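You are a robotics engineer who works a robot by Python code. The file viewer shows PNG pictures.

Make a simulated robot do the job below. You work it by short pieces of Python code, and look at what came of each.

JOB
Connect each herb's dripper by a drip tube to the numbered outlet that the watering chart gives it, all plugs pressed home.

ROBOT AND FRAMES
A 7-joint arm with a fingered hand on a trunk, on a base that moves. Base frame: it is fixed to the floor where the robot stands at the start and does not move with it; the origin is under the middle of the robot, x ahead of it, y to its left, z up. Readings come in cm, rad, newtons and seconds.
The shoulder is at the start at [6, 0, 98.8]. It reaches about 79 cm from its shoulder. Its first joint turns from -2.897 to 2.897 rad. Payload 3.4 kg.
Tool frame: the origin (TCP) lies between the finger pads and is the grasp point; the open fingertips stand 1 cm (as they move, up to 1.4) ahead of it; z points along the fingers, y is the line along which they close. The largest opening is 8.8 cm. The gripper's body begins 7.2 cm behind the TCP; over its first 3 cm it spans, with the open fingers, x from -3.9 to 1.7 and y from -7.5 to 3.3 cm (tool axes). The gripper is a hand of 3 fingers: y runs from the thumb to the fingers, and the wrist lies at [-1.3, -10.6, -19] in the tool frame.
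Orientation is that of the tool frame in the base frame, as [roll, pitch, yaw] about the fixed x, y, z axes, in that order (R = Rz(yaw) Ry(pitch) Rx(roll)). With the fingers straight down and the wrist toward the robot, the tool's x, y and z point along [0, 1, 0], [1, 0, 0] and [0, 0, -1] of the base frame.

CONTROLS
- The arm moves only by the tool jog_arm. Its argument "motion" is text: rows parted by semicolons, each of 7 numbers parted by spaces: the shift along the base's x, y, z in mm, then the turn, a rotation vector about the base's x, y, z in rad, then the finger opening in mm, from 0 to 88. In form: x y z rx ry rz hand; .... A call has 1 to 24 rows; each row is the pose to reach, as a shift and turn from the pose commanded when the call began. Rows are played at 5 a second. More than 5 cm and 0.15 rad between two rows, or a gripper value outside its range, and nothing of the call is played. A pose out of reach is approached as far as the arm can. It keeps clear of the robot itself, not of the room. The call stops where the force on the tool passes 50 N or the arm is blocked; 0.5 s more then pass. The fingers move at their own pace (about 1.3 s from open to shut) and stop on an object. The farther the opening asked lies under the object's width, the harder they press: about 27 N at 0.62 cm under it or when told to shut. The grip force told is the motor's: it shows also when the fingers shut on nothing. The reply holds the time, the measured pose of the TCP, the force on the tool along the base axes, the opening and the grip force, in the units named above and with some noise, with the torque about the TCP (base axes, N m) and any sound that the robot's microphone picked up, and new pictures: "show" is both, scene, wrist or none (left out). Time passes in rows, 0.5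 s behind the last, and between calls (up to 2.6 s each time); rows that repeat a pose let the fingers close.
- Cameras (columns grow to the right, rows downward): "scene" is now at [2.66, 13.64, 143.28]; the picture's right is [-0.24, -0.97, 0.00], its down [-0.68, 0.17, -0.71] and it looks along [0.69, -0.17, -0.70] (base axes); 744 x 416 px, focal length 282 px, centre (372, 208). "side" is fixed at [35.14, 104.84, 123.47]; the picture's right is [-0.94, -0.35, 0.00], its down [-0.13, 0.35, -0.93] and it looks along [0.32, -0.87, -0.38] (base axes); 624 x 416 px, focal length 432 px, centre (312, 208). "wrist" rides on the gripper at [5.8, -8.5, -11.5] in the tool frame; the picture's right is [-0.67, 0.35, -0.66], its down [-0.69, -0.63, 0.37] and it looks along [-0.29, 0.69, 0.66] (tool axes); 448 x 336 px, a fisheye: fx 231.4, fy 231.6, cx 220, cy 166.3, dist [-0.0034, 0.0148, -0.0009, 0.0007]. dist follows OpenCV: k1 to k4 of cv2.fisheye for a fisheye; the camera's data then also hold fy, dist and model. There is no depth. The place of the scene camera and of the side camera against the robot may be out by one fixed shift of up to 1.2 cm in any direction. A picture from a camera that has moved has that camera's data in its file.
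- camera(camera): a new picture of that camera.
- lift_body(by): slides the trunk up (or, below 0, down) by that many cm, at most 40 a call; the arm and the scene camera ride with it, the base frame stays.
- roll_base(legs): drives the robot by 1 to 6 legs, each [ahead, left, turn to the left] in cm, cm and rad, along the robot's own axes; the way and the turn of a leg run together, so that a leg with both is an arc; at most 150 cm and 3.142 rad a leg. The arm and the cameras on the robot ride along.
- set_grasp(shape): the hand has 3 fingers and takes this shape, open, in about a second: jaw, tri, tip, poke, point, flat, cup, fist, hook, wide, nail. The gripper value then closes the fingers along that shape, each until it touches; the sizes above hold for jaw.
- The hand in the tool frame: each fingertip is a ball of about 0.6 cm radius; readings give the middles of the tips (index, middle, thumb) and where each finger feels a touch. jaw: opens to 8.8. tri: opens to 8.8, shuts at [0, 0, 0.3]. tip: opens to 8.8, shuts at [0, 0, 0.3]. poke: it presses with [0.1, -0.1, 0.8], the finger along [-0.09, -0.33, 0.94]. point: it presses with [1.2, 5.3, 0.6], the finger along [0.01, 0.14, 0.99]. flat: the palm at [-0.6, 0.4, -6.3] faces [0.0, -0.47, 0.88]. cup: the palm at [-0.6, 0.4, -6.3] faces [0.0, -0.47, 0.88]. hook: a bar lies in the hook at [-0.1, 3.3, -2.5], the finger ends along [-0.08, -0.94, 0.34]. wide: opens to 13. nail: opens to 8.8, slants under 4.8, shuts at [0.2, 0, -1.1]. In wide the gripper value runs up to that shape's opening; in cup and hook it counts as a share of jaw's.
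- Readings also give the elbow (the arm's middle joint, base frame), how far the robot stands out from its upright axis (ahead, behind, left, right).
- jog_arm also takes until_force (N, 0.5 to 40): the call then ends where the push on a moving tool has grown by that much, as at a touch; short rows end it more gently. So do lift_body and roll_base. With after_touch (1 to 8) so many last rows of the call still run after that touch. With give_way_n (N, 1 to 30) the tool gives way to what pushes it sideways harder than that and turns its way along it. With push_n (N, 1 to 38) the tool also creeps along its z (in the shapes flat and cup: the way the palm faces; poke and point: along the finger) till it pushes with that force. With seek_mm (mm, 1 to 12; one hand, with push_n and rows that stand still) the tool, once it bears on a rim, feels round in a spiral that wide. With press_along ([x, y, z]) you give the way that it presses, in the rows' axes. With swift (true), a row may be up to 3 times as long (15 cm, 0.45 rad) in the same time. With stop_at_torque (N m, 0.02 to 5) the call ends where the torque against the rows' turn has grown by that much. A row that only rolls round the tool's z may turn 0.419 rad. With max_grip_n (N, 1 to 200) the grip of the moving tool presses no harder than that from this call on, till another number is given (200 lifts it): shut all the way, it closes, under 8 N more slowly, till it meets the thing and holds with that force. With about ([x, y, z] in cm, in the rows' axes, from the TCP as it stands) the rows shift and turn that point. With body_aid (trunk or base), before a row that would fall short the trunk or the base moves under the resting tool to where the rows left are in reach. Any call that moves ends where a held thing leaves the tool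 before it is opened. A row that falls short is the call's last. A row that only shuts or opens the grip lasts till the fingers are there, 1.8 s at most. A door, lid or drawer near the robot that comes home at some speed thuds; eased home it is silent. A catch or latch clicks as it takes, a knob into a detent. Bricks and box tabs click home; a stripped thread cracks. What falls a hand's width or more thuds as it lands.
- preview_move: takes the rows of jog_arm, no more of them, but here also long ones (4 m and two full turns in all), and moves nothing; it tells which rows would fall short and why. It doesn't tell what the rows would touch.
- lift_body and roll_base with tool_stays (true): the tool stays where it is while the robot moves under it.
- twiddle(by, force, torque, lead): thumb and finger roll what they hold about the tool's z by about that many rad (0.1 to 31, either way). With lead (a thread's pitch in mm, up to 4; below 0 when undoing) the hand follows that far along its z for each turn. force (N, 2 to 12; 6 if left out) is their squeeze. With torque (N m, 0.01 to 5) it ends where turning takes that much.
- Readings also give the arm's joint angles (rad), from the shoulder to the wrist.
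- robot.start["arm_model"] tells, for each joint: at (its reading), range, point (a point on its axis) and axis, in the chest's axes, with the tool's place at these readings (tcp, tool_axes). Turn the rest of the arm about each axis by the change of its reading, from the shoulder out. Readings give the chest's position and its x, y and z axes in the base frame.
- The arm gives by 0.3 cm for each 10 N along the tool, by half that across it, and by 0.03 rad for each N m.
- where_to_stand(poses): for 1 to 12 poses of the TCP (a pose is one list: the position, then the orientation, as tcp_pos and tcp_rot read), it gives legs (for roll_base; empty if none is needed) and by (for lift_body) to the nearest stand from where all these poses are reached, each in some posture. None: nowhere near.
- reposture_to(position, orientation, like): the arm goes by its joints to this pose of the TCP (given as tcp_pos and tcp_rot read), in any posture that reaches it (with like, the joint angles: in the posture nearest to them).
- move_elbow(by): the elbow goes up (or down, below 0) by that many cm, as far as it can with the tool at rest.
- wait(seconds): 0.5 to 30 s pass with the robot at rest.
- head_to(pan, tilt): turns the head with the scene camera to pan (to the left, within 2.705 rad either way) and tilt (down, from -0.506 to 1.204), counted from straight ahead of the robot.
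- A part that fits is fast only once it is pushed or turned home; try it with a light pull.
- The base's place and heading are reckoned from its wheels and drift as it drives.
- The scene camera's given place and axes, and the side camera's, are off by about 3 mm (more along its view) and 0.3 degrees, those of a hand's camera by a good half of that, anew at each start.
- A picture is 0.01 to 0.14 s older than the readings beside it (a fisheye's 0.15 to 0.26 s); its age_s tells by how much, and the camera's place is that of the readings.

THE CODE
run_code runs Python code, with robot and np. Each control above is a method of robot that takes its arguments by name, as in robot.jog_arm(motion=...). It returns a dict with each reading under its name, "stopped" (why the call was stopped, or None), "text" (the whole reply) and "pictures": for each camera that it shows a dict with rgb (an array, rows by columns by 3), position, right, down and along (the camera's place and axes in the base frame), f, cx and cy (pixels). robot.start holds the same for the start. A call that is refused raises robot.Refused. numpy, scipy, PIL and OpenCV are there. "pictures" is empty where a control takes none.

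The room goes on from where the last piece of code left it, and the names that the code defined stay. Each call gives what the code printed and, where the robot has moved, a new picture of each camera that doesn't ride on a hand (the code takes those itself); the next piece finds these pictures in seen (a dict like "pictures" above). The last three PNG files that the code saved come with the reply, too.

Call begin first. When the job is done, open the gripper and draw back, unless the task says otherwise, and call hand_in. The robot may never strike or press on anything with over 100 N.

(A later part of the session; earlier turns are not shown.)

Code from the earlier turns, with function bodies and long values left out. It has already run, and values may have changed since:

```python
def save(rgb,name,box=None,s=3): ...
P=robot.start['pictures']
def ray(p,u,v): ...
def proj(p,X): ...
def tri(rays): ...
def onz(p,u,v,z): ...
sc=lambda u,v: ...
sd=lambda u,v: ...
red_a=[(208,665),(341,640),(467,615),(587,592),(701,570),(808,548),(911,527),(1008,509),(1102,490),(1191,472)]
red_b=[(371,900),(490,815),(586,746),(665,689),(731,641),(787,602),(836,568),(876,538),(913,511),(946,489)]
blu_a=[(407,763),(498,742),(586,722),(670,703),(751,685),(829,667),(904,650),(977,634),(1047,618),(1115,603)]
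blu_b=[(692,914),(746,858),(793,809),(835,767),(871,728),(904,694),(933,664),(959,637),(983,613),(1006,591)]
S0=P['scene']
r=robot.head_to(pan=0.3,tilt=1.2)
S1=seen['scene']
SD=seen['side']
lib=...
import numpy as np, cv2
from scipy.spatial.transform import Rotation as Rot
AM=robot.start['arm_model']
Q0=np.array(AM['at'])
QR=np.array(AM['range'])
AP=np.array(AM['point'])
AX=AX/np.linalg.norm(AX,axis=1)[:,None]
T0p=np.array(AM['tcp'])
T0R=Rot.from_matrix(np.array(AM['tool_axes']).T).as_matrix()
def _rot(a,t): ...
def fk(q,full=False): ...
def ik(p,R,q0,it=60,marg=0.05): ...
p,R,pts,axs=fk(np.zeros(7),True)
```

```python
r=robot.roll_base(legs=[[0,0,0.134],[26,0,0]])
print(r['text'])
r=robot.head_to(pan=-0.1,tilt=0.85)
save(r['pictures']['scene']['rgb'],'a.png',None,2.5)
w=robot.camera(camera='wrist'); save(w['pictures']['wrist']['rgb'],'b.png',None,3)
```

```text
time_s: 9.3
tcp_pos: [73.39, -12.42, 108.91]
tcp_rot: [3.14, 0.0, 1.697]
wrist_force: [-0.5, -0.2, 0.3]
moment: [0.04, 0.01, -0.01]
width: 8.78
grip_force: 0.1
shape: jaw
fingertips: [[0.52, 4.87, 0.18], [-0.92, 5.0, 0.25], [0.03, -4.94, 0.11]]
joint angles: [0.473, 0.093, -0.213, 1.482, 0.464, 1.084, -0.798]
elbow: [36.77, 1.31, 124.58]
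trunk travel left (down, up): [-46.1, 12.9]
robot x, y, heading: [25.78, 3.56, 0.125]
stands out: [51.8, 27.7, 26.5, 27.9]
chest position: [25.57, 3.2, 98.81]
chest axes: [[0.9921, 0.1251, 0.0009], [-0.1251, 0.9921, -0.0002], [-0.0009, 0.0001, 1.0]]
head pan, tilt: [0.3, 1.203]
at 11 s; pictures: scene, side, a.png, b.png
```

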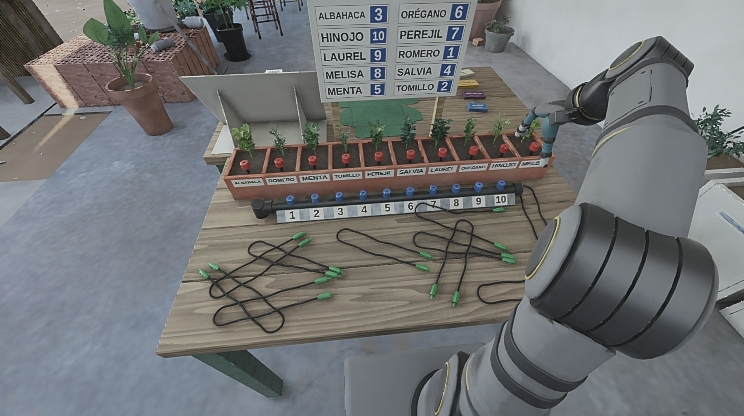

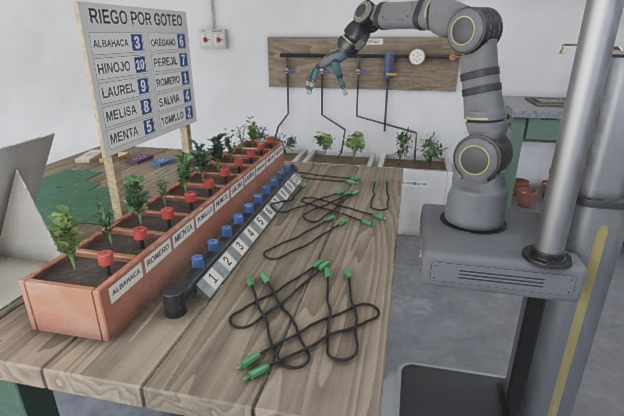

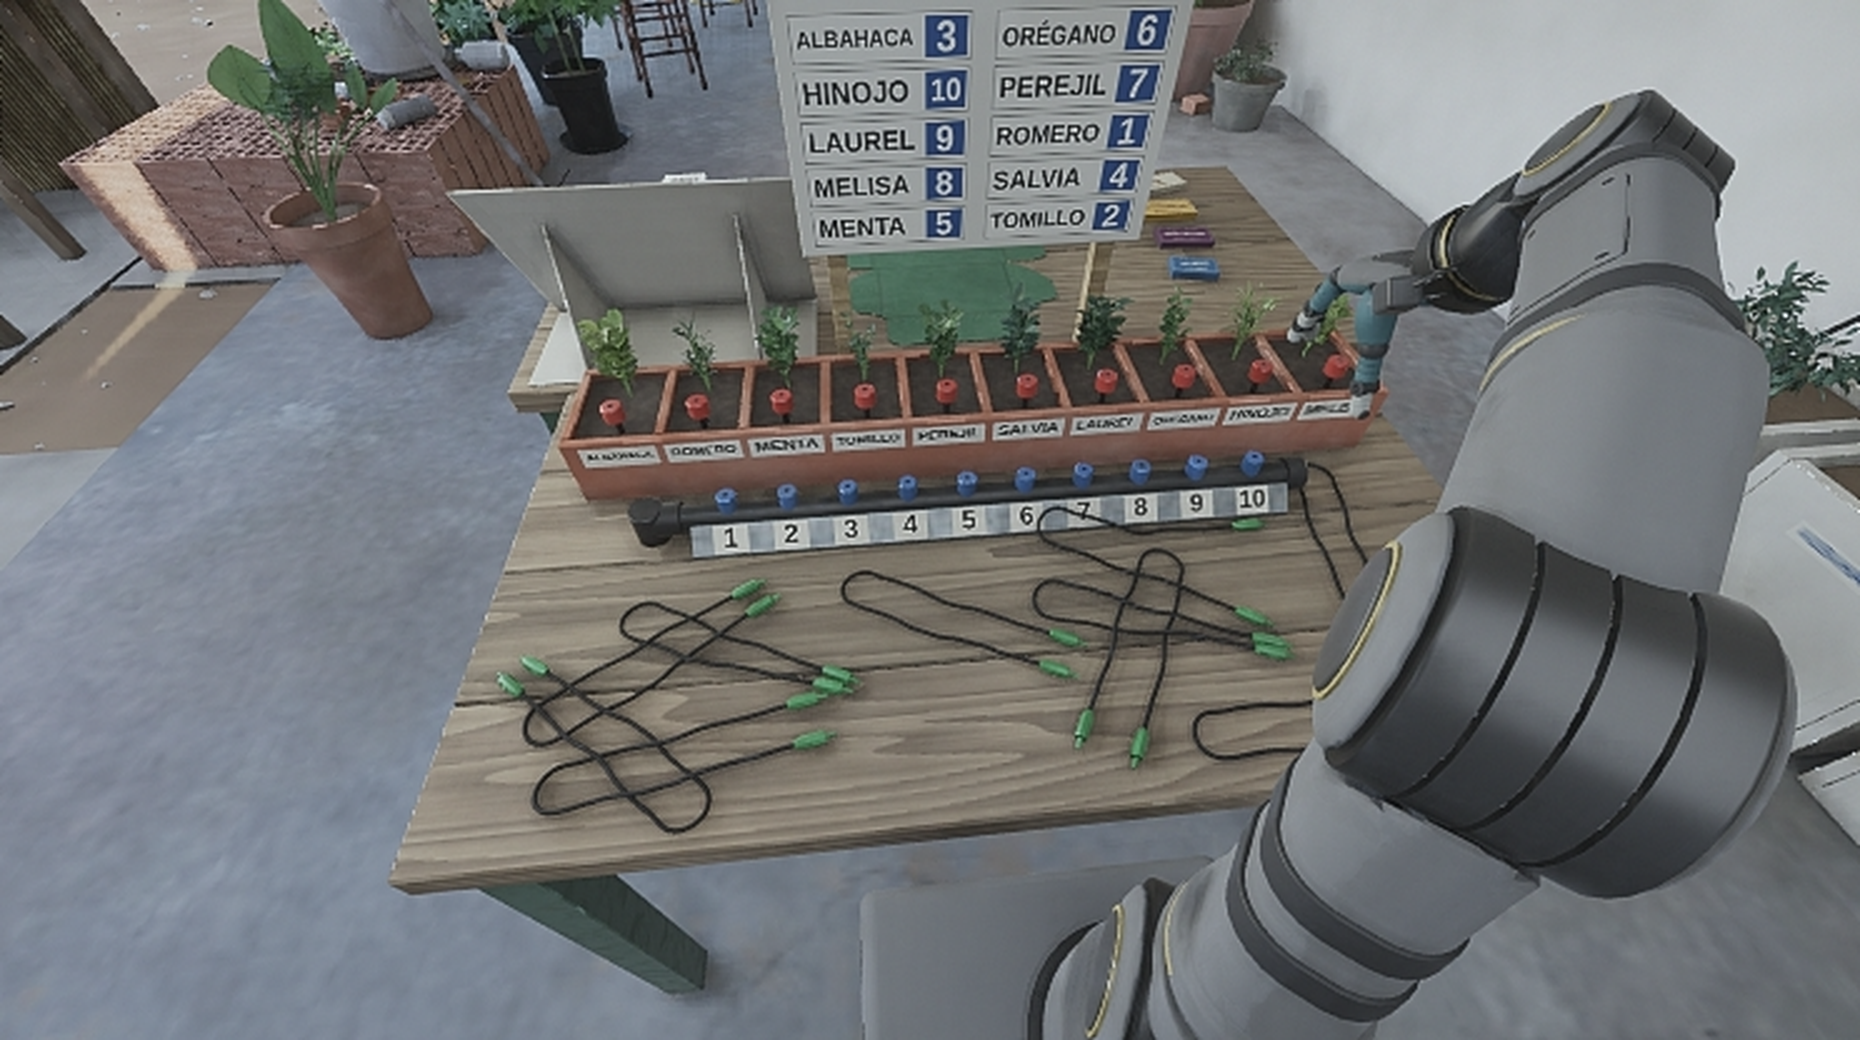

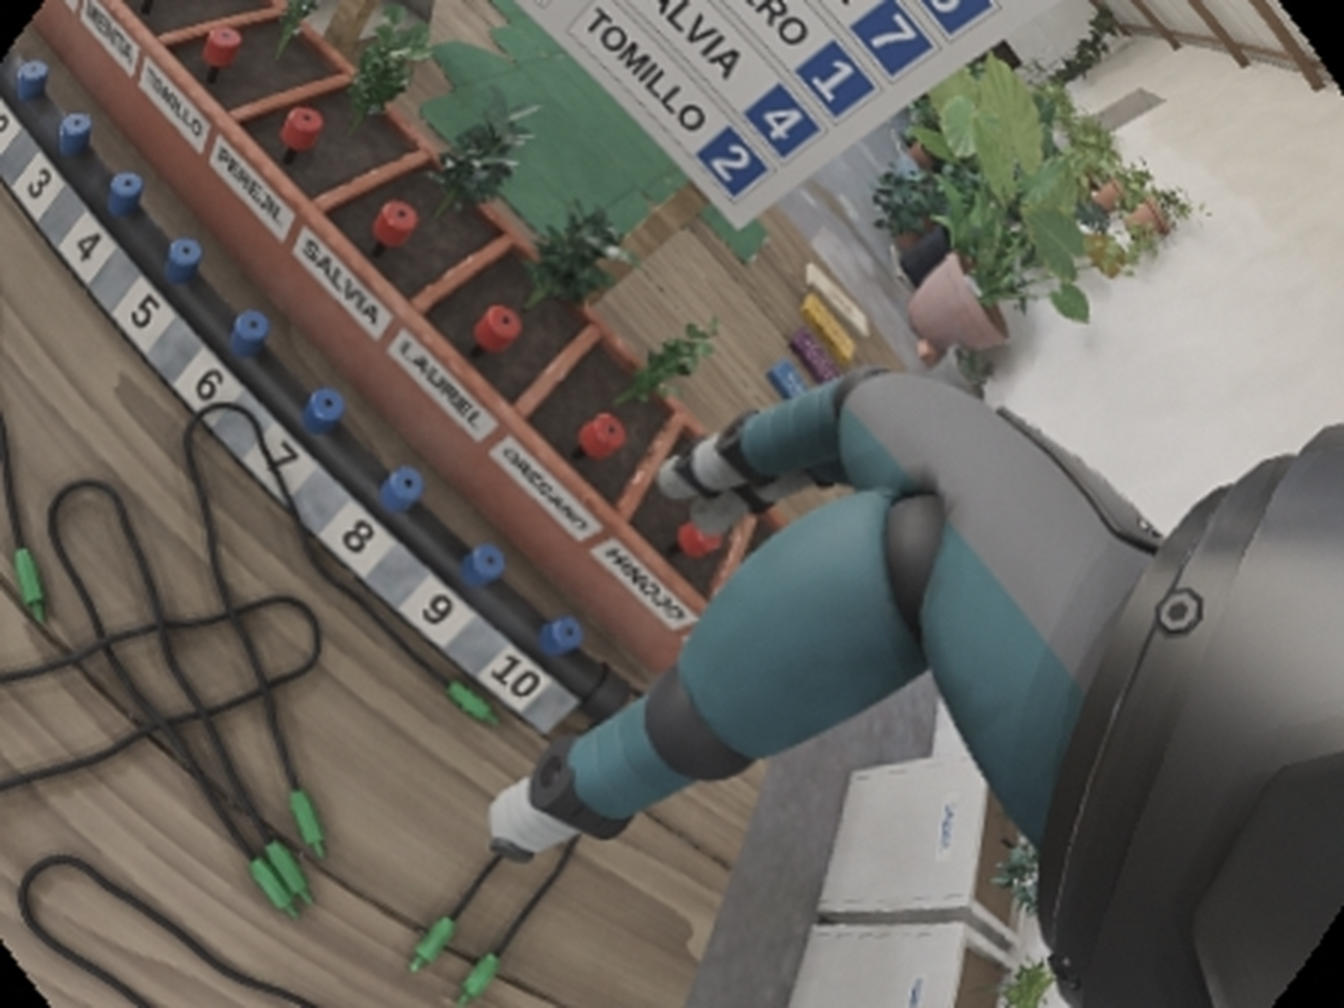

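```python
lib2=r'''
from scipy.spatial.transform import Slerp
ST={'grip':88.}
def upd(r):
    if 'tcp_pos' in r:
        ST['r']=r; ST['p']=np.array(r['tcp_pos'],float); ST['R']=Rot.from_euler('xyz',r['tcp_rot']).as_matrix()
        ST['q']=np.array(r['joint angles']); ST['f']=np.array(r['wrist_force'])
        ST['cp']=np.array(r['chest position']); ST['cR']=Rot.from_matrix(np.array(r['chest axes']).T).as_matrix()
    return r
def rd(t=0.5): return upd(robot.wait(seconds=t))
def brief(r=None):
    r=r or ST['r']
    ks=['stopped','tcp_pos','tcp_rot','wrist_force','moment','width','grip_force','joint angles']
    known=set(robot.start.keys())|{'text','pictures'}
    print({k:r.get(k) for k in ks},{k:v for k,v in r.items() if k not in known})
def rowsfmt(rows): return '; '.join(' '.join('%.4f'%x for x in row) for row in rows)
def jog(rows,**kw):
    r=upd(robot.jog_arm(motion=rowsfmt(rows),**kw)); ST['grip']=rows[-1][6]; return r
def rel(d,rv=(0,0,0),grip=None,step=2.5,astep=0.1,hold=0,**kw):
    d=np.array(d,float); rv=np.array(rv,float); g=ST['grip'] if grip is None else grip
    n=int(max(1,np.ceil(np.linalg.norm(d)/step),np.ceil(np.linalg.norm(rv)/astep)))
    m=int(np.ceil(n/(24-hold))); n=int(np.ceil(n/m))
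    for j in range(m):
        rows=[list(d*10/m*(i+1)/n)+list(rv/m*(i+1)/n)+[g] for i in range(n)]
        if j==m-1: rows+= [rows[-1]]*hold
        r=jog(rows,**kw)
        if r['stopped']: print('STOP',r['stopped']); break
    return r
def goto(p,R=None,grip=None,fix=True,**kw):
    R=ST['R'] if R is None else R; p=np.array(p,float)
    r=rel(p-ST['p'],Rot.from_matrix(R@ST['R'].T).as_rotvec(),grip,**kw)
    if r['stopped']: return r
    e=p-ST['p']; er=Rot.from_matrix(R@ST['R'].T).as_rotvec()
    if np.linalg.norm(e)>0.8 or np.linalg.norm(er)>0.05: print('SHORT',e,er,r['text'][:300])
    return r
def cam(n): return robot.camera(camera=n)['pictures'][n]
def unit(v): v=np.array(v,float); return v/np.linalg.norm(v)
def Rgrasp(psi,th):
    # plug tip heading psi, lying flat; tip toward tool -x; tilt th
    a=np.array([np.cos(psi),np.sin(psi),0]); dn=np.array([0,0,-1.])
    z=np.cos(th)*dn+np.sin(th)*a; x=-np.cos(th)*a+np.sin(th)*dn
    return np.stack([x,np.cross(z,x),z],1)
def Rins(phi,th):
    # plug down; fingers heading phi, pitched down th
    h=np.array([np.cos(phi),np.sin(phi),0]); up=np.array([0,0,1.])
    z=np.cos(th)*h-np.sin(th)*up; x=np.cos(th)*up+np.sin(th)*h
    return np.stack([x,np.cross(z,x),z],1)
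def crop(p,X,name,half=50,s=8):
    u,v=proj(p,X); u=int(round(u));v=int(round(v))
    save(p['rgb'],name,(u-half,v-half,u+half,v+half),s); return (u-half,v-half,s)
'''
exec(lib2)
rd()
r=goto([62,-28,92],Rgrasp(-np.pi/2,0)); brief()
r=goto([59,-31,84],Rgrasp(-np.pi/2,0),grip=45); brief()
W1=cam('wrist'); save(W1['rgb'],'a.png',None,3)
```

```text
{'stopped': None, 'tcp_pos': [62.15, -28.02, 92.01], 'tcp_rot': [3.14, -0.003, 1.575], 'wrist_force': [-0.6, 1.1, -0.2], 'moment': [-0.01, -0.01, -0.01], 'width': 8.78, 'grip_force': 0.0, 'joint angles': [0.815, 0.279, -0.387, 1.815, 0.878, 0.915, -1.553]} {"joints allow a turn about the tool's z of": [0.698, -1.745]}
{'stopped': None, 'tcp_pos': [59.02, -31.0, 84.12], 'tcp_rot': [-3.139, 0.003, 1.568], 'wrist_force': [-0.6, 0.3, -0.7], 'moment': [0.02, 0.0, 0.0], 'width': 3.79, 'grip_force': 0.1, 'joint angles': [0.953, 0.464, -0.356, 1.847, 1.063, 0.86, -1.857]} {"joints allow a turn about the tool's z of": [0.873, -2.094]}
at 16 s; pictures: scene, side, a.png
```

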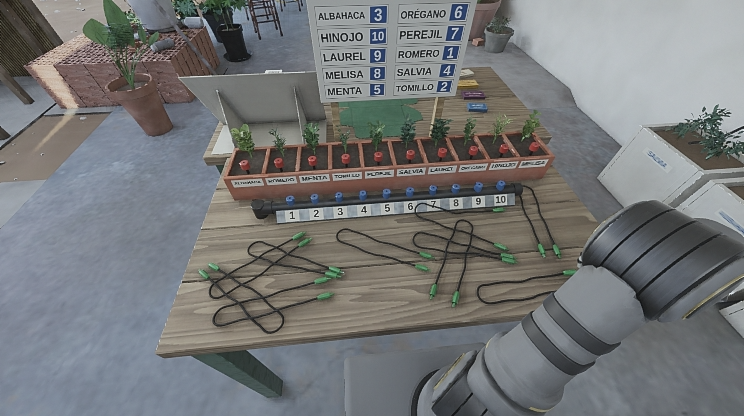

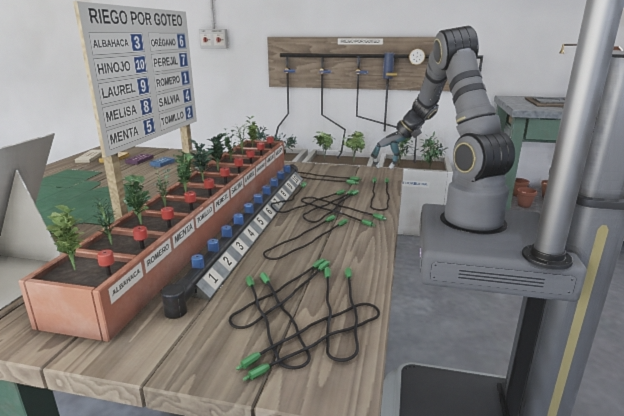

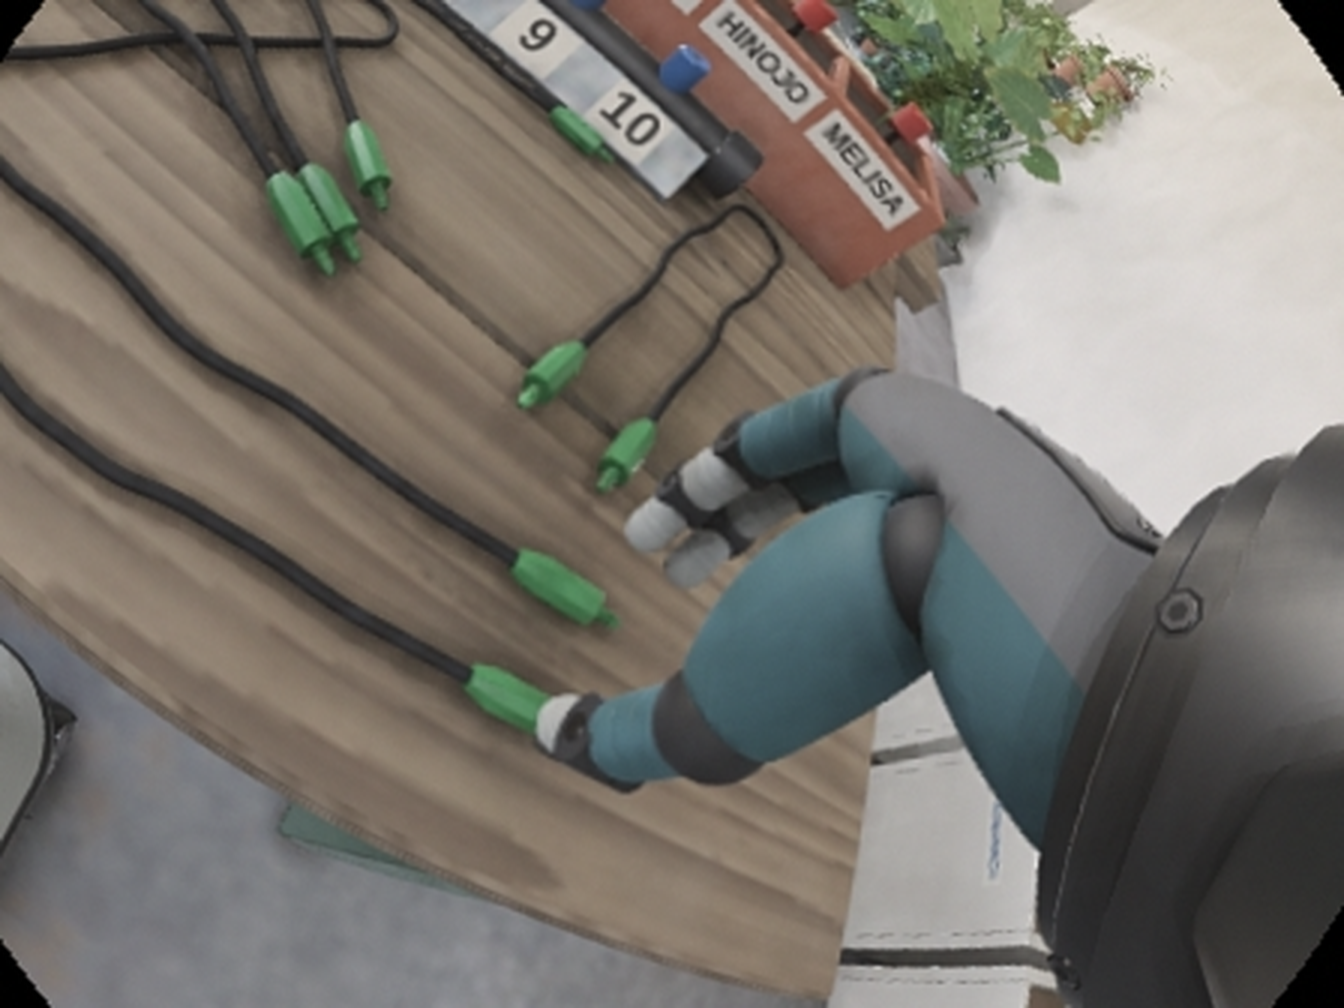

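```python
VIEWS=[]
def look():
    r=rd(0.5); p=cam('wrist'); p['tp']=ST['p'].copy(); p['tR']=ST['R'].copy(); VIEWS.append(p); return p
p=look()
r=goto([61,-35,82],Rgrasp(-np.pi/2,0),grip=60); W2=look()
r=goto([66,-36,83],Rgrasp(-np.pi/2-0.4,0.3),grip=60); W3=look(); brief()
save(W2['rgb'],'a.png',(60,120,260,300),6); save(W3['rgb'],'b.png',(0,100,260,336),5)
for p in (W2,W3):
    print((p['position']-p['tp'])@p['tR'], np.array([p['right'],p['down'],p['along']])@p['tR'])
```

```text
{'stopped': None, 'tcp_pos': [65.91, -36.23, 83.05], 'tcp_rot': [-3.139, 0.3, 1.178], 'wrist_force': [0.2, -0.5, 0.6], 'moment': [0.01, 0.0, -0.03], 'width': 5.98, 'grip_force': 0.0, 'joint angles': [0.67, 0.557, -0.41, 1.778, 1.107, 0.274, -1.527]} {'mean force': [0.01, 0.01, -0.27]}
[  5.67  -8.55 -11.49] [[-0.67  0.35 -0.65]
 [-0.69 -0.63  0.36]
 [-0.28  0.69  0.66]]
[  5.83  -8.55 -11.49] [[-0.67  0.35 -0.66]
 [-0.69 -0.63  0.37]
 [-0.29  0.7   0.66]]
at 20 s; pictures: scene, side, a.png, b.png
```

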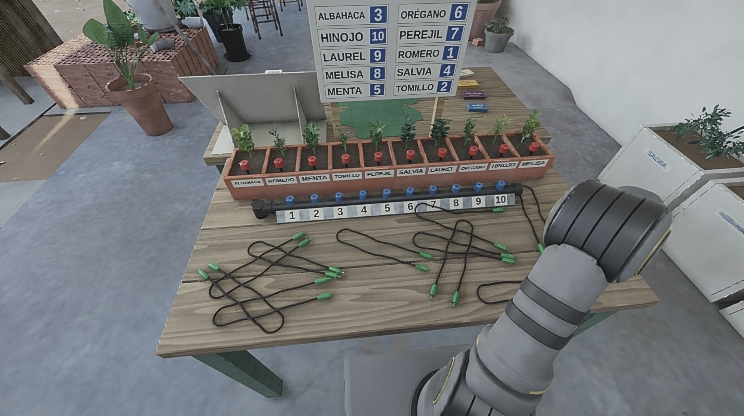

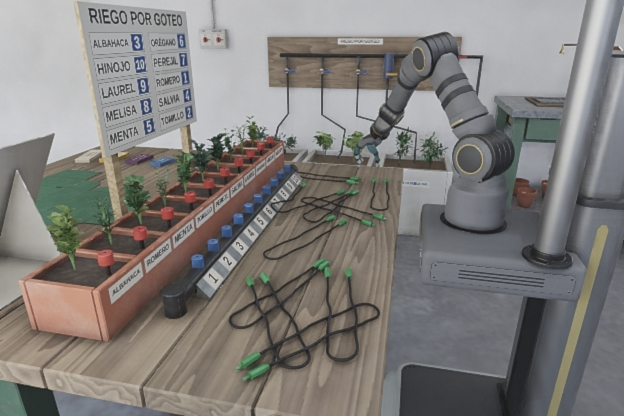

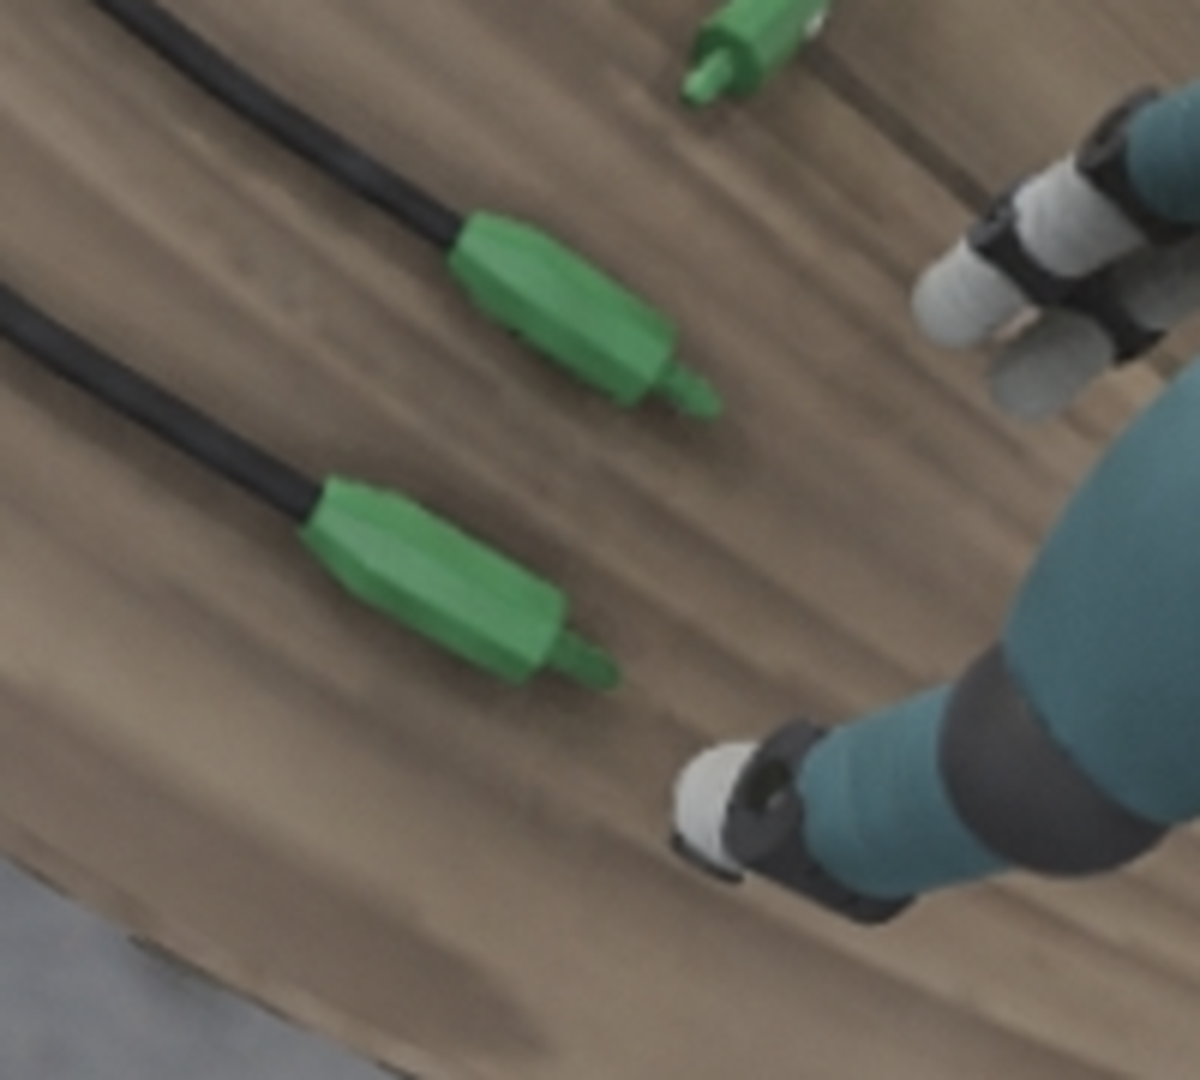

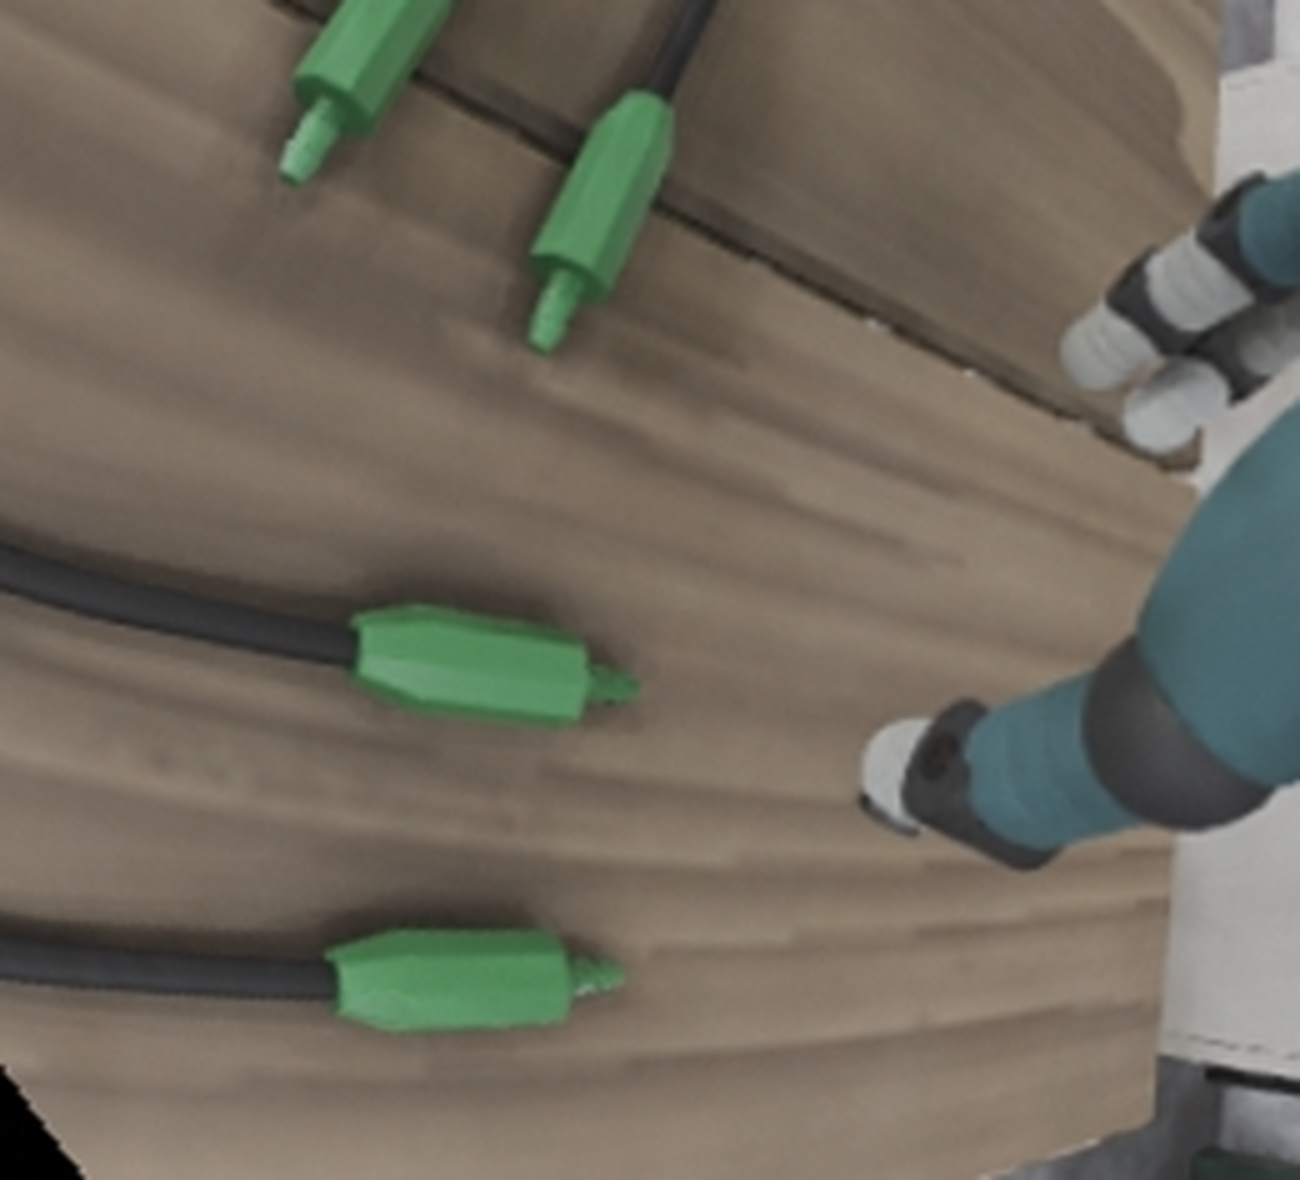

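```python
A=[];C=[]
for i in range(8):
    r=rd(0.5); c=robot.camera(camera='wrist'); p=c['pictures']['wrist']
    A.append(np.r_[r['tcp_pos'],Rot.from_matrix(ST['R']@W3['tR'].T).as_rotvec()*100,np.array(r['joint angles'])*100,r['wrist_force'],r['mean force']]); C.append(np.r_[p['position'],np.array(p['along'])*100,np.array(p['right'])*100])
print(np.array(A)); print(np.std(A,0)); print(np.array(C)); print(np.std(C,0)); print(c.keys()); print(c['text']); print(r['text'])
```

```text
[[  65.91  -36.19   83.14   -0.04   -0.09    0.03   67.     55.5   -41.    177.8   110.7    27.6  -152.7    -0.7    -0.1    -0.6     0.22   -0.37
     0.28]
 [  65.91  -36.19   83.14   -0.04   -0.09    0.03   67.     55.5   -41.    177.8   110.7    27.6  -152.7    -0.2     0.1    -0.3    -0.01   -0.21
     0.18]
 [  65.91  -36.19   83.14   -0.04   -0.09    0.03   67.     55.5   -41.    177.8   110.7    27.6  -152.7    -0.6     0.2     1.1    -0.19   -0.03
     0.31]
 [  65.91  -36.19   83.14   -0.04   -0.09    0.03   67.     55.5   -41.    177.8   110.7    27.6  -152.7     0.2     0.2    -0.2     0.11    0.11
     0.27]
 [  65.91  -36.19   83.14   -0.04   -0.09    0.03   67.     55.5   -41.    177.8   110.7    27.6  -152.7     0.3     0.3    -0.7    -0.18   -0.03
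    -0.04]
 [  65.91  -36.19   83.14   -0.04   -0.09    0.03   67.     55.5   -41.    177.8   110.7    27.6  -152.7    -0.1     0.3     0.5     0.28    0.17
    -0.39]
 [  65.91  -36.19   83.14   -0.04   -0.09    0.03   67.     55.5   -41.    177.8   110.7    27.6  -152.7    -0.1     0.2    -0.3     0.25    0.05
     0.  ]
 [  65.91  -36.19   83.14   -0.04   -0.09    0.03   67.     55.5   -41.    177.8   110.7    27.6  -152.7    -0.3    -0.5    -0.2    -0.02    0.19
    -0.09]]
[0.   0.   0.   0.   0.   0.   0.   0.   0.   0.   0.   0.   0.   0.33 0.25 0.56 0.17 0.18 0.23]
[[ 61.46 -24.68  92.35  46.14 -69.81 -54.74  15.31 -54.52  82.42]
 [ 61.46 -24.68  92.35  46.14 -69.81 -54.75  15.31 -54.53  82.42]
 [ 61.46 -24.68  92.35  46.14 -69.81 -54.75  15.31 -54.52  82.42]
 [ 61.46 -24.68  92.35  46.14 -69.81 -54.75  15.31 -54.52  82.42]
 [ 61.46 -24.68  92.35  46.14 -69.81 -54.75  15.31 -54.53  82.42]
 [ 61.46 -24.68  92.35  46.14 -69.81 -54.75  15.31 -54.52  82.42]
 [ 61.46 -24.68  92.35  46.14 -69.81 -54.75  15.31 -54.53  82.42]
 [ 61.46 -24.68  92.35  46.14 -69.81 -54.75  15.31 -54.53  82.42]]
[0. 0. 0. 0. 0. 0. 0. 0. 0.]
dict_keys(['stopped', 'text', 'taken', 'pictures'])
taken
time_s: 24.3
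tcp_pos: [65.91, -36.19, 83.14]
tcp_rot: [-3.14, 0.3, 1.178]
wrist_force: [-0.3, -0.5, -0.2]
mean force: [-0.02, 0.19, -0.09]
moment: [-0.01, 0.01, 0.03]
width: 5.98
grip_force: 0.0
shape: jaw
fingertips: [[0.39, 3.53, 0.35], [-0.95, 3.61, 0.32], [0.01, -3.62, 0.21]]
joint angles: [0.67, 0.555, -0.41, 1.778, 1.107, 0.276, -1.527]
elbow: [44.9, -5.96, 119.57]
trunk travel left (down, up): [-46.1, 12.9]
robot x, y, heading: [25.76, 3.56, 0.125]
stands out: [40.5, 27.7, 26.5, 48.0]
chest position: [25.59, 3.17, 98.81]
chest axes: [[0.9921, 0.1251, 0.0004], [-0.1251, 0.9921, 0.0001], [-0.0004, -0.0002, 1.0]]
head pan, tilt: [-0.098, 0.852]
at 24 s; pictures: scene, side
```

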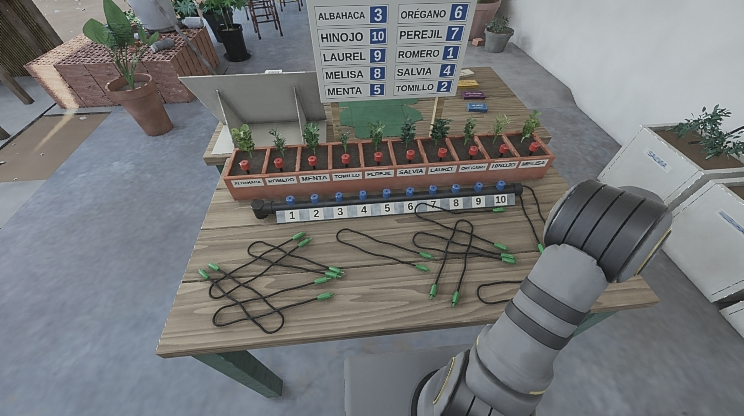

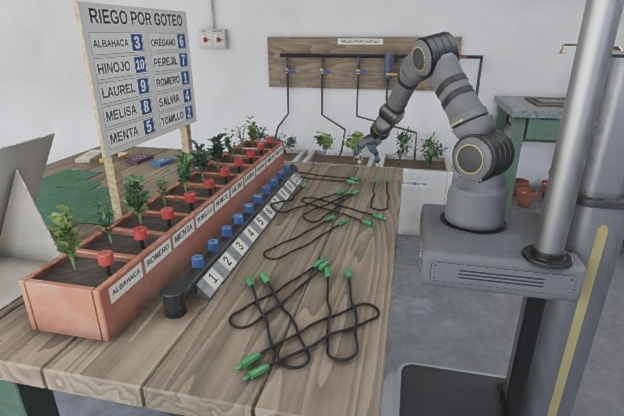

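```python
def look(t=1.0):
    r=rd(t); p=cam('wrist'); p['tp']=ST['p'].copy(); p['tR']=ST['R'].copy(); p['tips']=np.array(r['fingertips']); p['t']=r['time_s']; VIEWS.append(p); return p
W3=look()
print((W3['position']-W3['tp'])@W3['tR'])
r=rel([0,0,14],grip=88)
SUR=[]
def Rdown(psi,lean=0,th=0): return Rgrasp(psi,th)@Rot.from_rotvec([lean,0,0]).as_matrix()
for pos,R in [([80,-22,97],Rdown(-1.44,0)),([84,-12,96],Rdown(-1.44,0.3)),([83,0,96],Rdown(-0.9,0.2)),([80,12,96],Rdown(-1.44,0.1))]:
    r=goto(pos,R); SUR.append(look()); print(ST['p'],ST['q'],r['elbow'])
save(np.vstack([np.hstack([SUR[0]['rgb'],SUR[1]['rgb']]),np.hstack([SUR[2]['rgb'],SUR[3]['rgb']])]),'a.png',None,2)
```

```text
[  5.81  -8.54 -11.42]
[ 79.87 -22.04  96.76] [ 0.44  0.6  -0.51  1.24  0.88  1.04 -1.16] [47.42, -3.12, 118.29]
[ 84.06 -12.04  96.09] [ 0.21  0.8  -0.57  0.87  0.61  1.28 -0.68] [52.0, 0.49, 114.96]
[83.04  0.02 95.97] [ 0.03  0.59 -0.45  1.2   0.65  1.18 -1.11] [48.84, 4.2, 118.46]
[80.   11.82 96.12] [-0.53  0.3  -0.62  1.65  0.3   0.71 -0.2 ] [41.23, 8.75, 122.92]
at 39 s; pictures: scene, side, a.png
```

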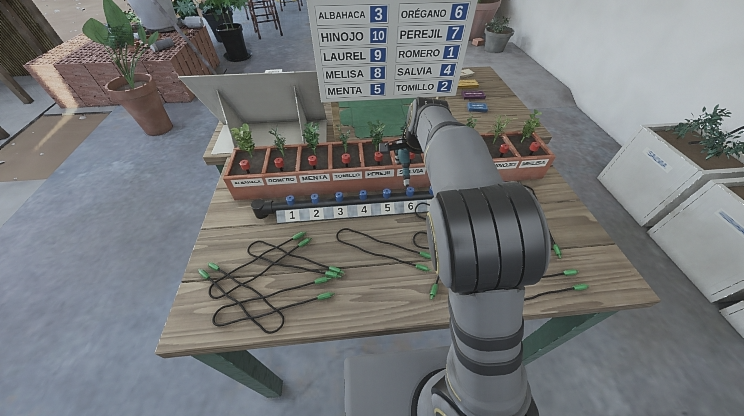

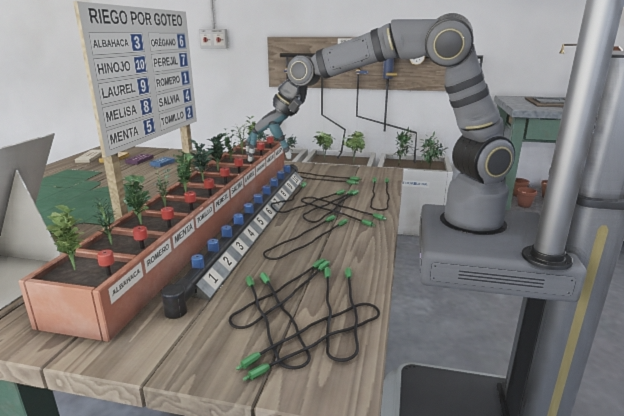

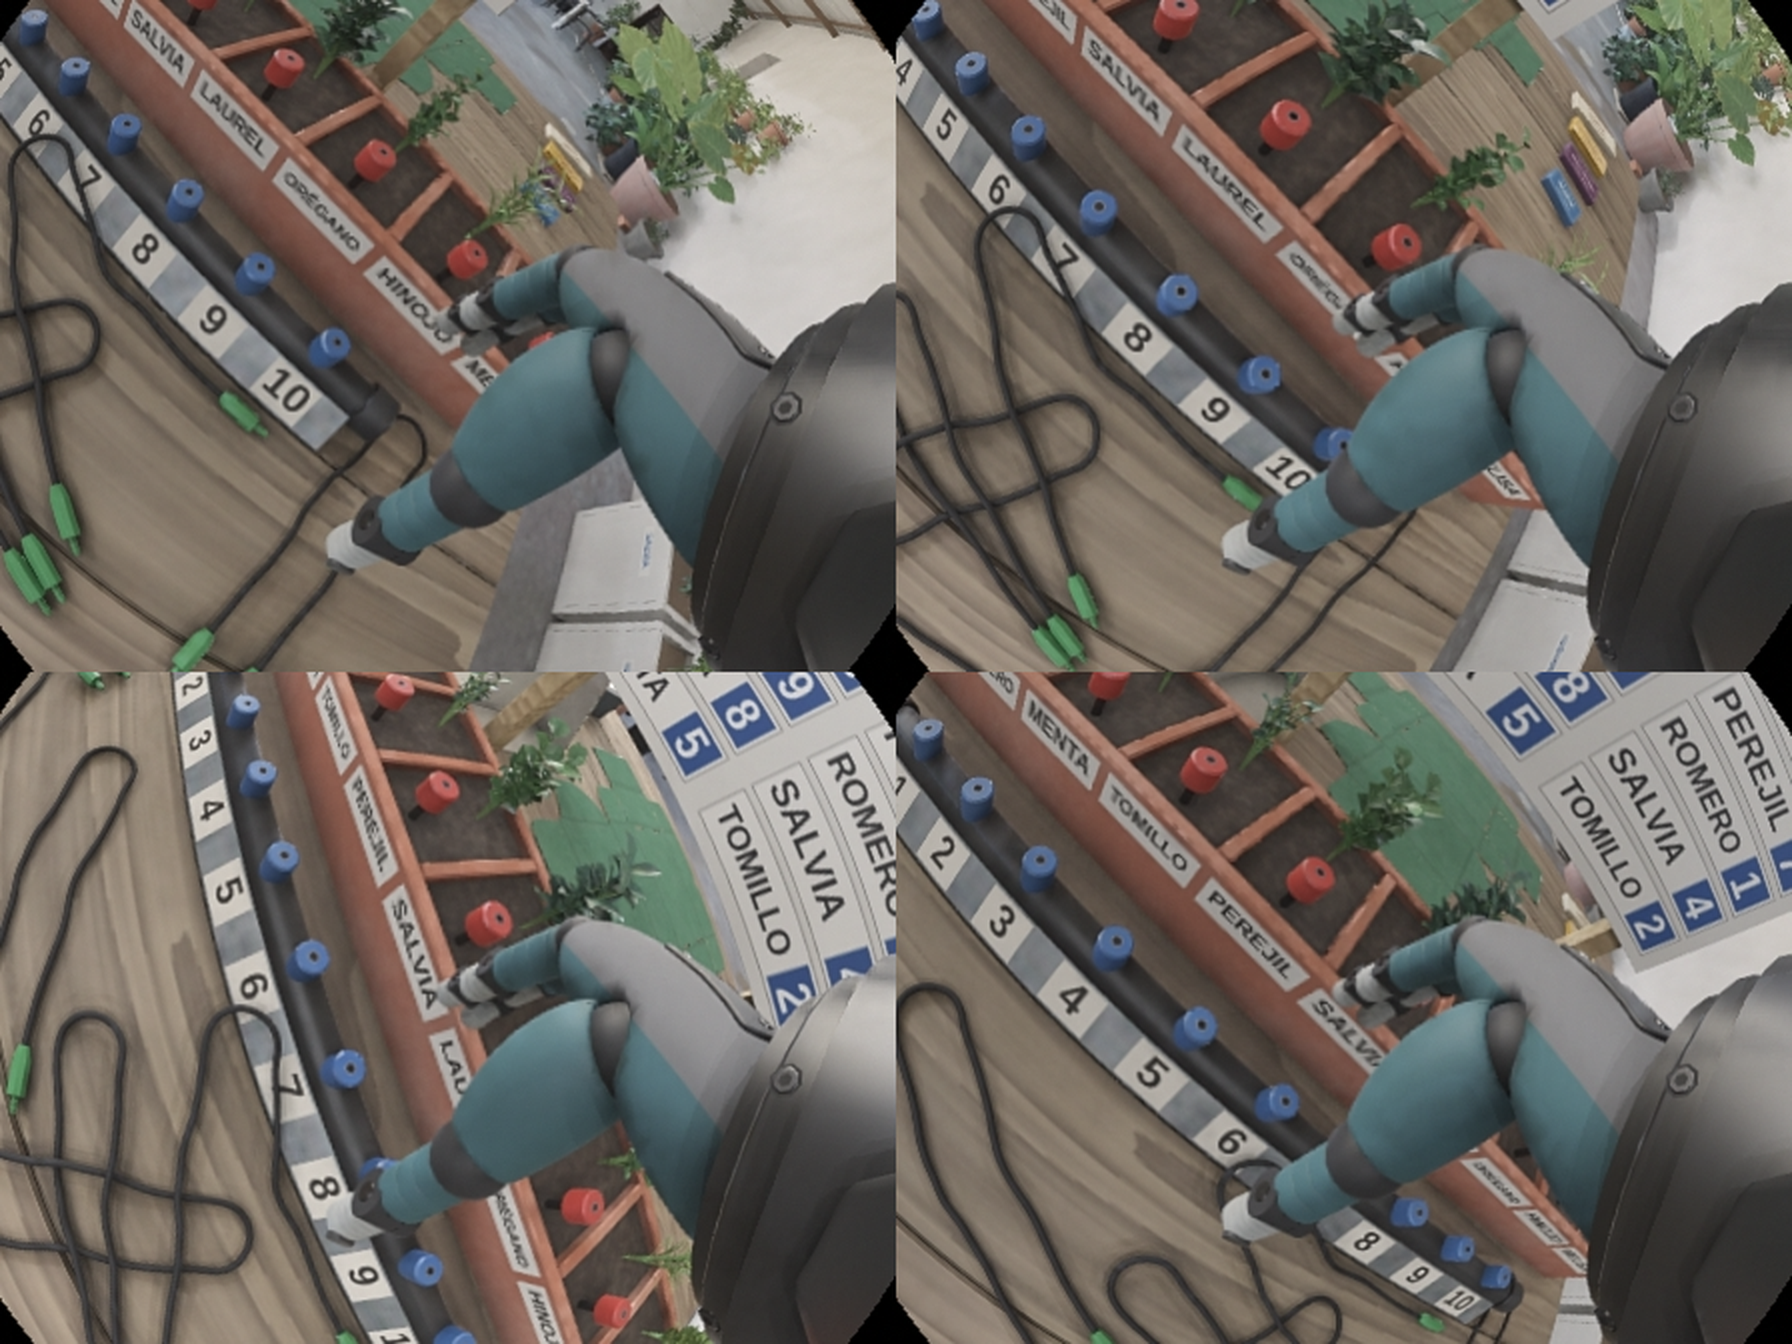

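```python
p=SUR[1]
save(p['rgb'],'a.png',(80,30,280,220),7)
print(p['rgb'][146,140],p['rgb'][150,136],p['rgb'][62,190],p['rgb'][100,180],p['rgb'][80,215],p['rgb'][200,120])
```

```text
[ 87  96 111] [ 77 102 143] [150  68  64] [149 130 123] [64 56 52] [82 74 68]
at 39 s; pictures: a.png
```

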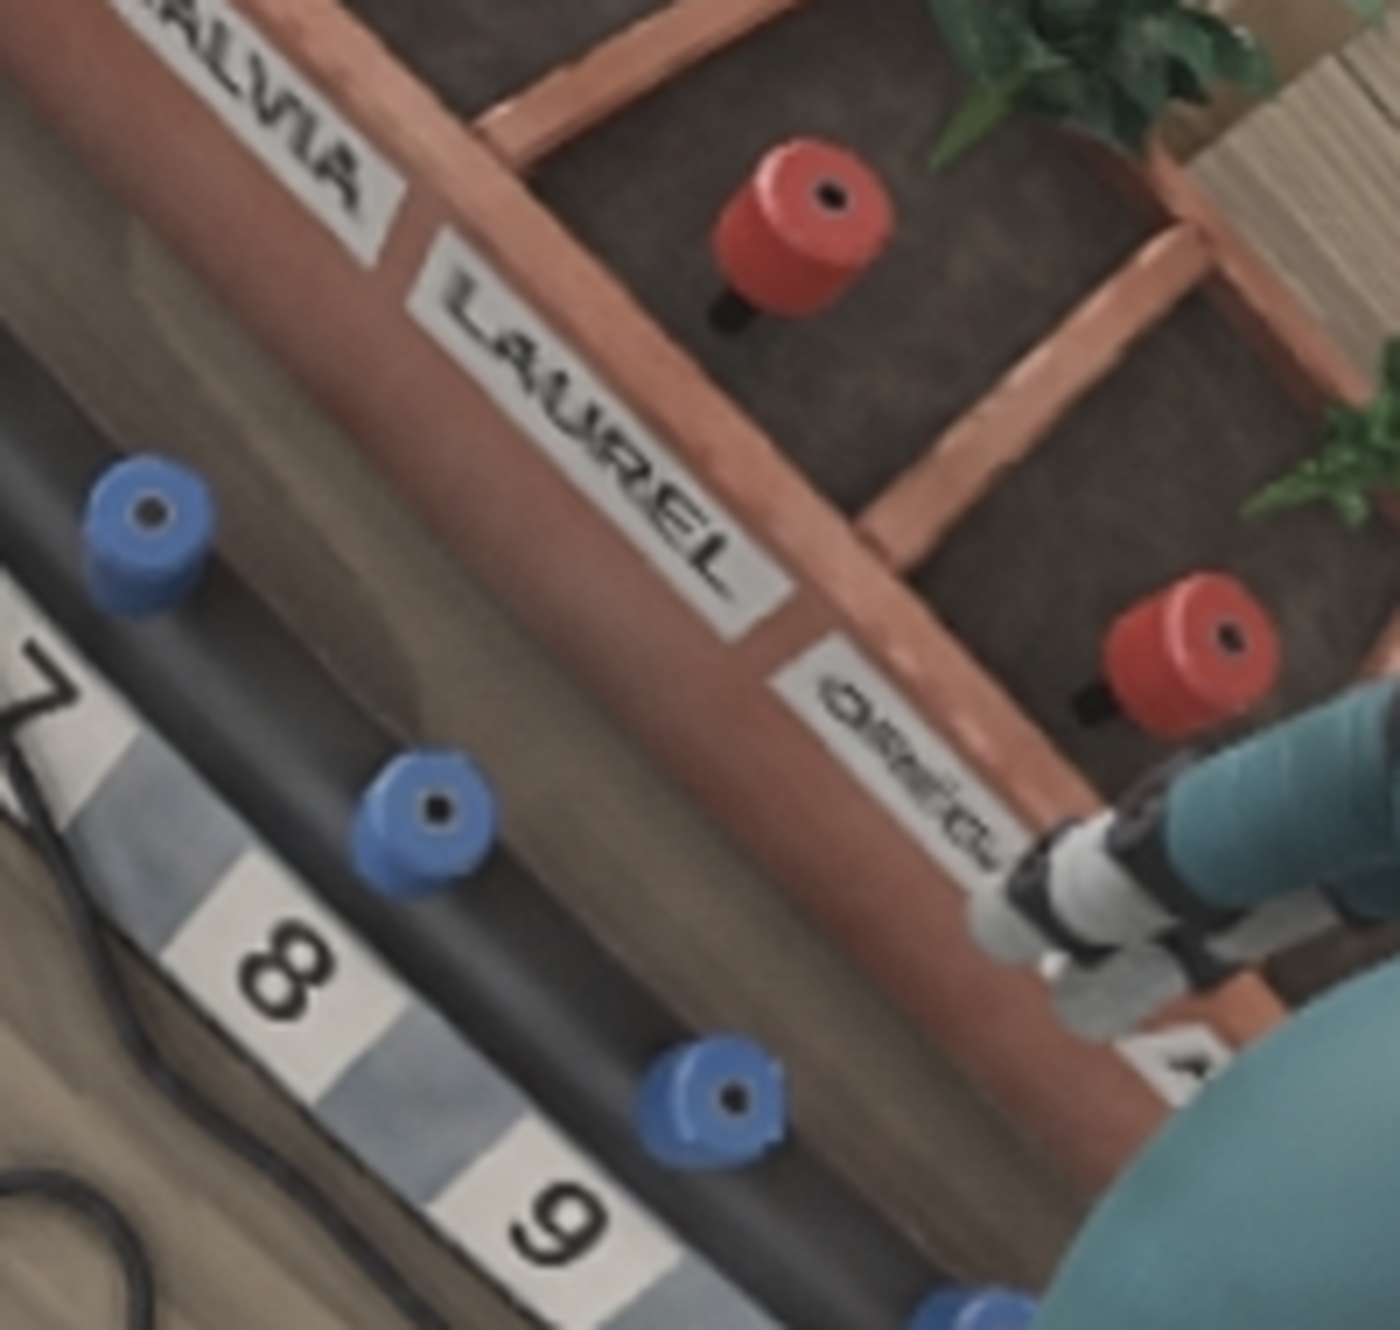

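```python
lib3=r'''
from scipy import ndimage as ndi
from scipy.optimize import least_squares
def holes(p,kind):
    im=np.asarray(p['rgb']).astype(float); R_,G_,B_=im[...,0],im[...,1],im[...,2]
    if kind=='b': s=(B_-np.maximum(R_,G_))/(B_+20); m=s>0.17; ch=B_
    else: s=(R_-np.maximum(G_,B_))/(R_+20); m=(s>0.36)&(G_-B_<14); ch=R_
    m=ndi.binary_opening(m)
    lab,n=ndi.label(m); out=[]
    for i,sl in enumerate(ndi.find_objects(lab)):
        mm=lab==i+1; a=mm.sum()
        if a<70 or a>3000: continue
        if sl[0].start==0 or sl[1].start==0 or sl[0].stop==m.shape[0] or sl[1].stop==m.shape[1]: continue
        pts=np.argwhere(mm)[:,::-1].astype(np.int32); hull=np.zeros(m.shape,np.uint8); cv2.fillConvexPoly(hull,cv2.convexHull(pts),1)
        inner=ndi.binary_erosion(hull,iterations=1)
        sm=ndi.gaussian_filter(ch,0.7); bg=ndi.grey_closing(sm,size=(9,9)); d=(bg-sm)*inner
        y,x=np.unravel_index(np.argmax(d),d.shape)
        if d[y,x]<30: continue
        l2,_=ndi.label(d>0.4*d[y,x]); w=(l2==l2[y,x])*(d-0.4*d[y,x])
        cy,cx=ndi.center_of_mass(w); out.append((cx,cy,d[y,x]))
    return np.array(out).reshape(-1,3)
def sockmap(x):
    # x: angle, blue origin(3), spacing, red origin(3), spacing
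    d=np.array([np.sin(x[0]),-np.cos(x[0]),0]); k=np.arange(10)[:,None]-4.5
    return {'b':x[1:4]+k*x[4]*d,'r':x[5:8]+k*x[8]*d}
def corr(p,c):
    q=dict(p); Rc=np.array([p['right'],p['down'],p['along']]).T
    q['position']=np.array(p['position'])+Rc@c[:3]; R2=Rc@Rot.from_rotvec(c[3:6]).as_matrix()
    q['right'],q['down'],q['along']=R2.T; return q
def match(p,M,tol=9):
    obs=[]
    for k in 'br':
        h=holes(p,k)
        if not len(h): continue
        uv=proj(p,M[k])
        for a in h:
            d=np.linalg.norm(uv-a[:2],axis=1); j=int(np.argmin(d))
            if d[j]<tol: obs.append((k,j,a[0],a[1]))
    return obs
'''
exec(lib3)
X0=np.array([0.133,85.15,12.85,84.1,7.0,94.63,14.1,90.3,9.76])
OBS=[match(p,sockmap(X0),12) for p in SUR]
print([len(o) for o in OBS])
def res(z,views,OBS,wc=1):
    M=sockmap(z[:9]); out=[]
    for p,ob in zip(views,OBS):
        q=corr(p,z[9:15])
        for k,j,u,v in ob: out+=list(proj(q,M[k][j])-[u,v])
    return np.r_[out,z[9:12]/0.2*0.3*wc,z[12:15]/0.004*0.3*wc]
for wc in (1000,1):
    s=least_squares(res,np.r_[X0,np.zeros(6)],args=(SUR,OBS,wc),loss='soft_l1',f_scale=0.5)
    print(np.round(s.x,4).tolist(),np.std(s.fun[:-6]))
print(s.fun[:-6].reshape(-1,2).T)
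```

```text
[6, 8, 9, 8]
[0.1278, 84.9975, 11.9117, 84.1021, 6.992, 94.3731, 13.1084, 90.4388, 9.7892, 0.0, 0.0, -0.0, -0.0, 0.0, -0.0] 0.8918326371912847
[0.129, 84.8901, 11.8247, 84.4141, 6.9938, 94.2859, 13.0537, 90.7619, 9.7957, 0.1464, 0.0437, -0.3342, 0.0007, 0.0014, -0.0019] 0.8202587409706249
[[ 0.09  0.03 -0.02 -0.14 -0.1  -0.05  0.32  0.09 -0.04 -0.07 -0.07  0.37 -0.23 -0.21 -0.2  -0.15 -0.07 -0.01 -0.02  0.66  0.03  0.12 -0.15 -0.19
  -0.17  0.11  0.12  0.15  0.09 -0.1   0.2 ]
 [ 0.29  0.15  0.02 -0.12  0.04  0.06 -1.65  0.11  0.07 -0.04 -0.2   0.17 -0.    0.09 -0.28  0.02  0.06 -0.1  -0.27  6.08 -0.21 -0.23  0.69  0.05
   0.2   0.19  0.11 -0.15 -0.22 -0.38 -0.04]]
at 39 s; pictures: none, as the robot has not moved
```

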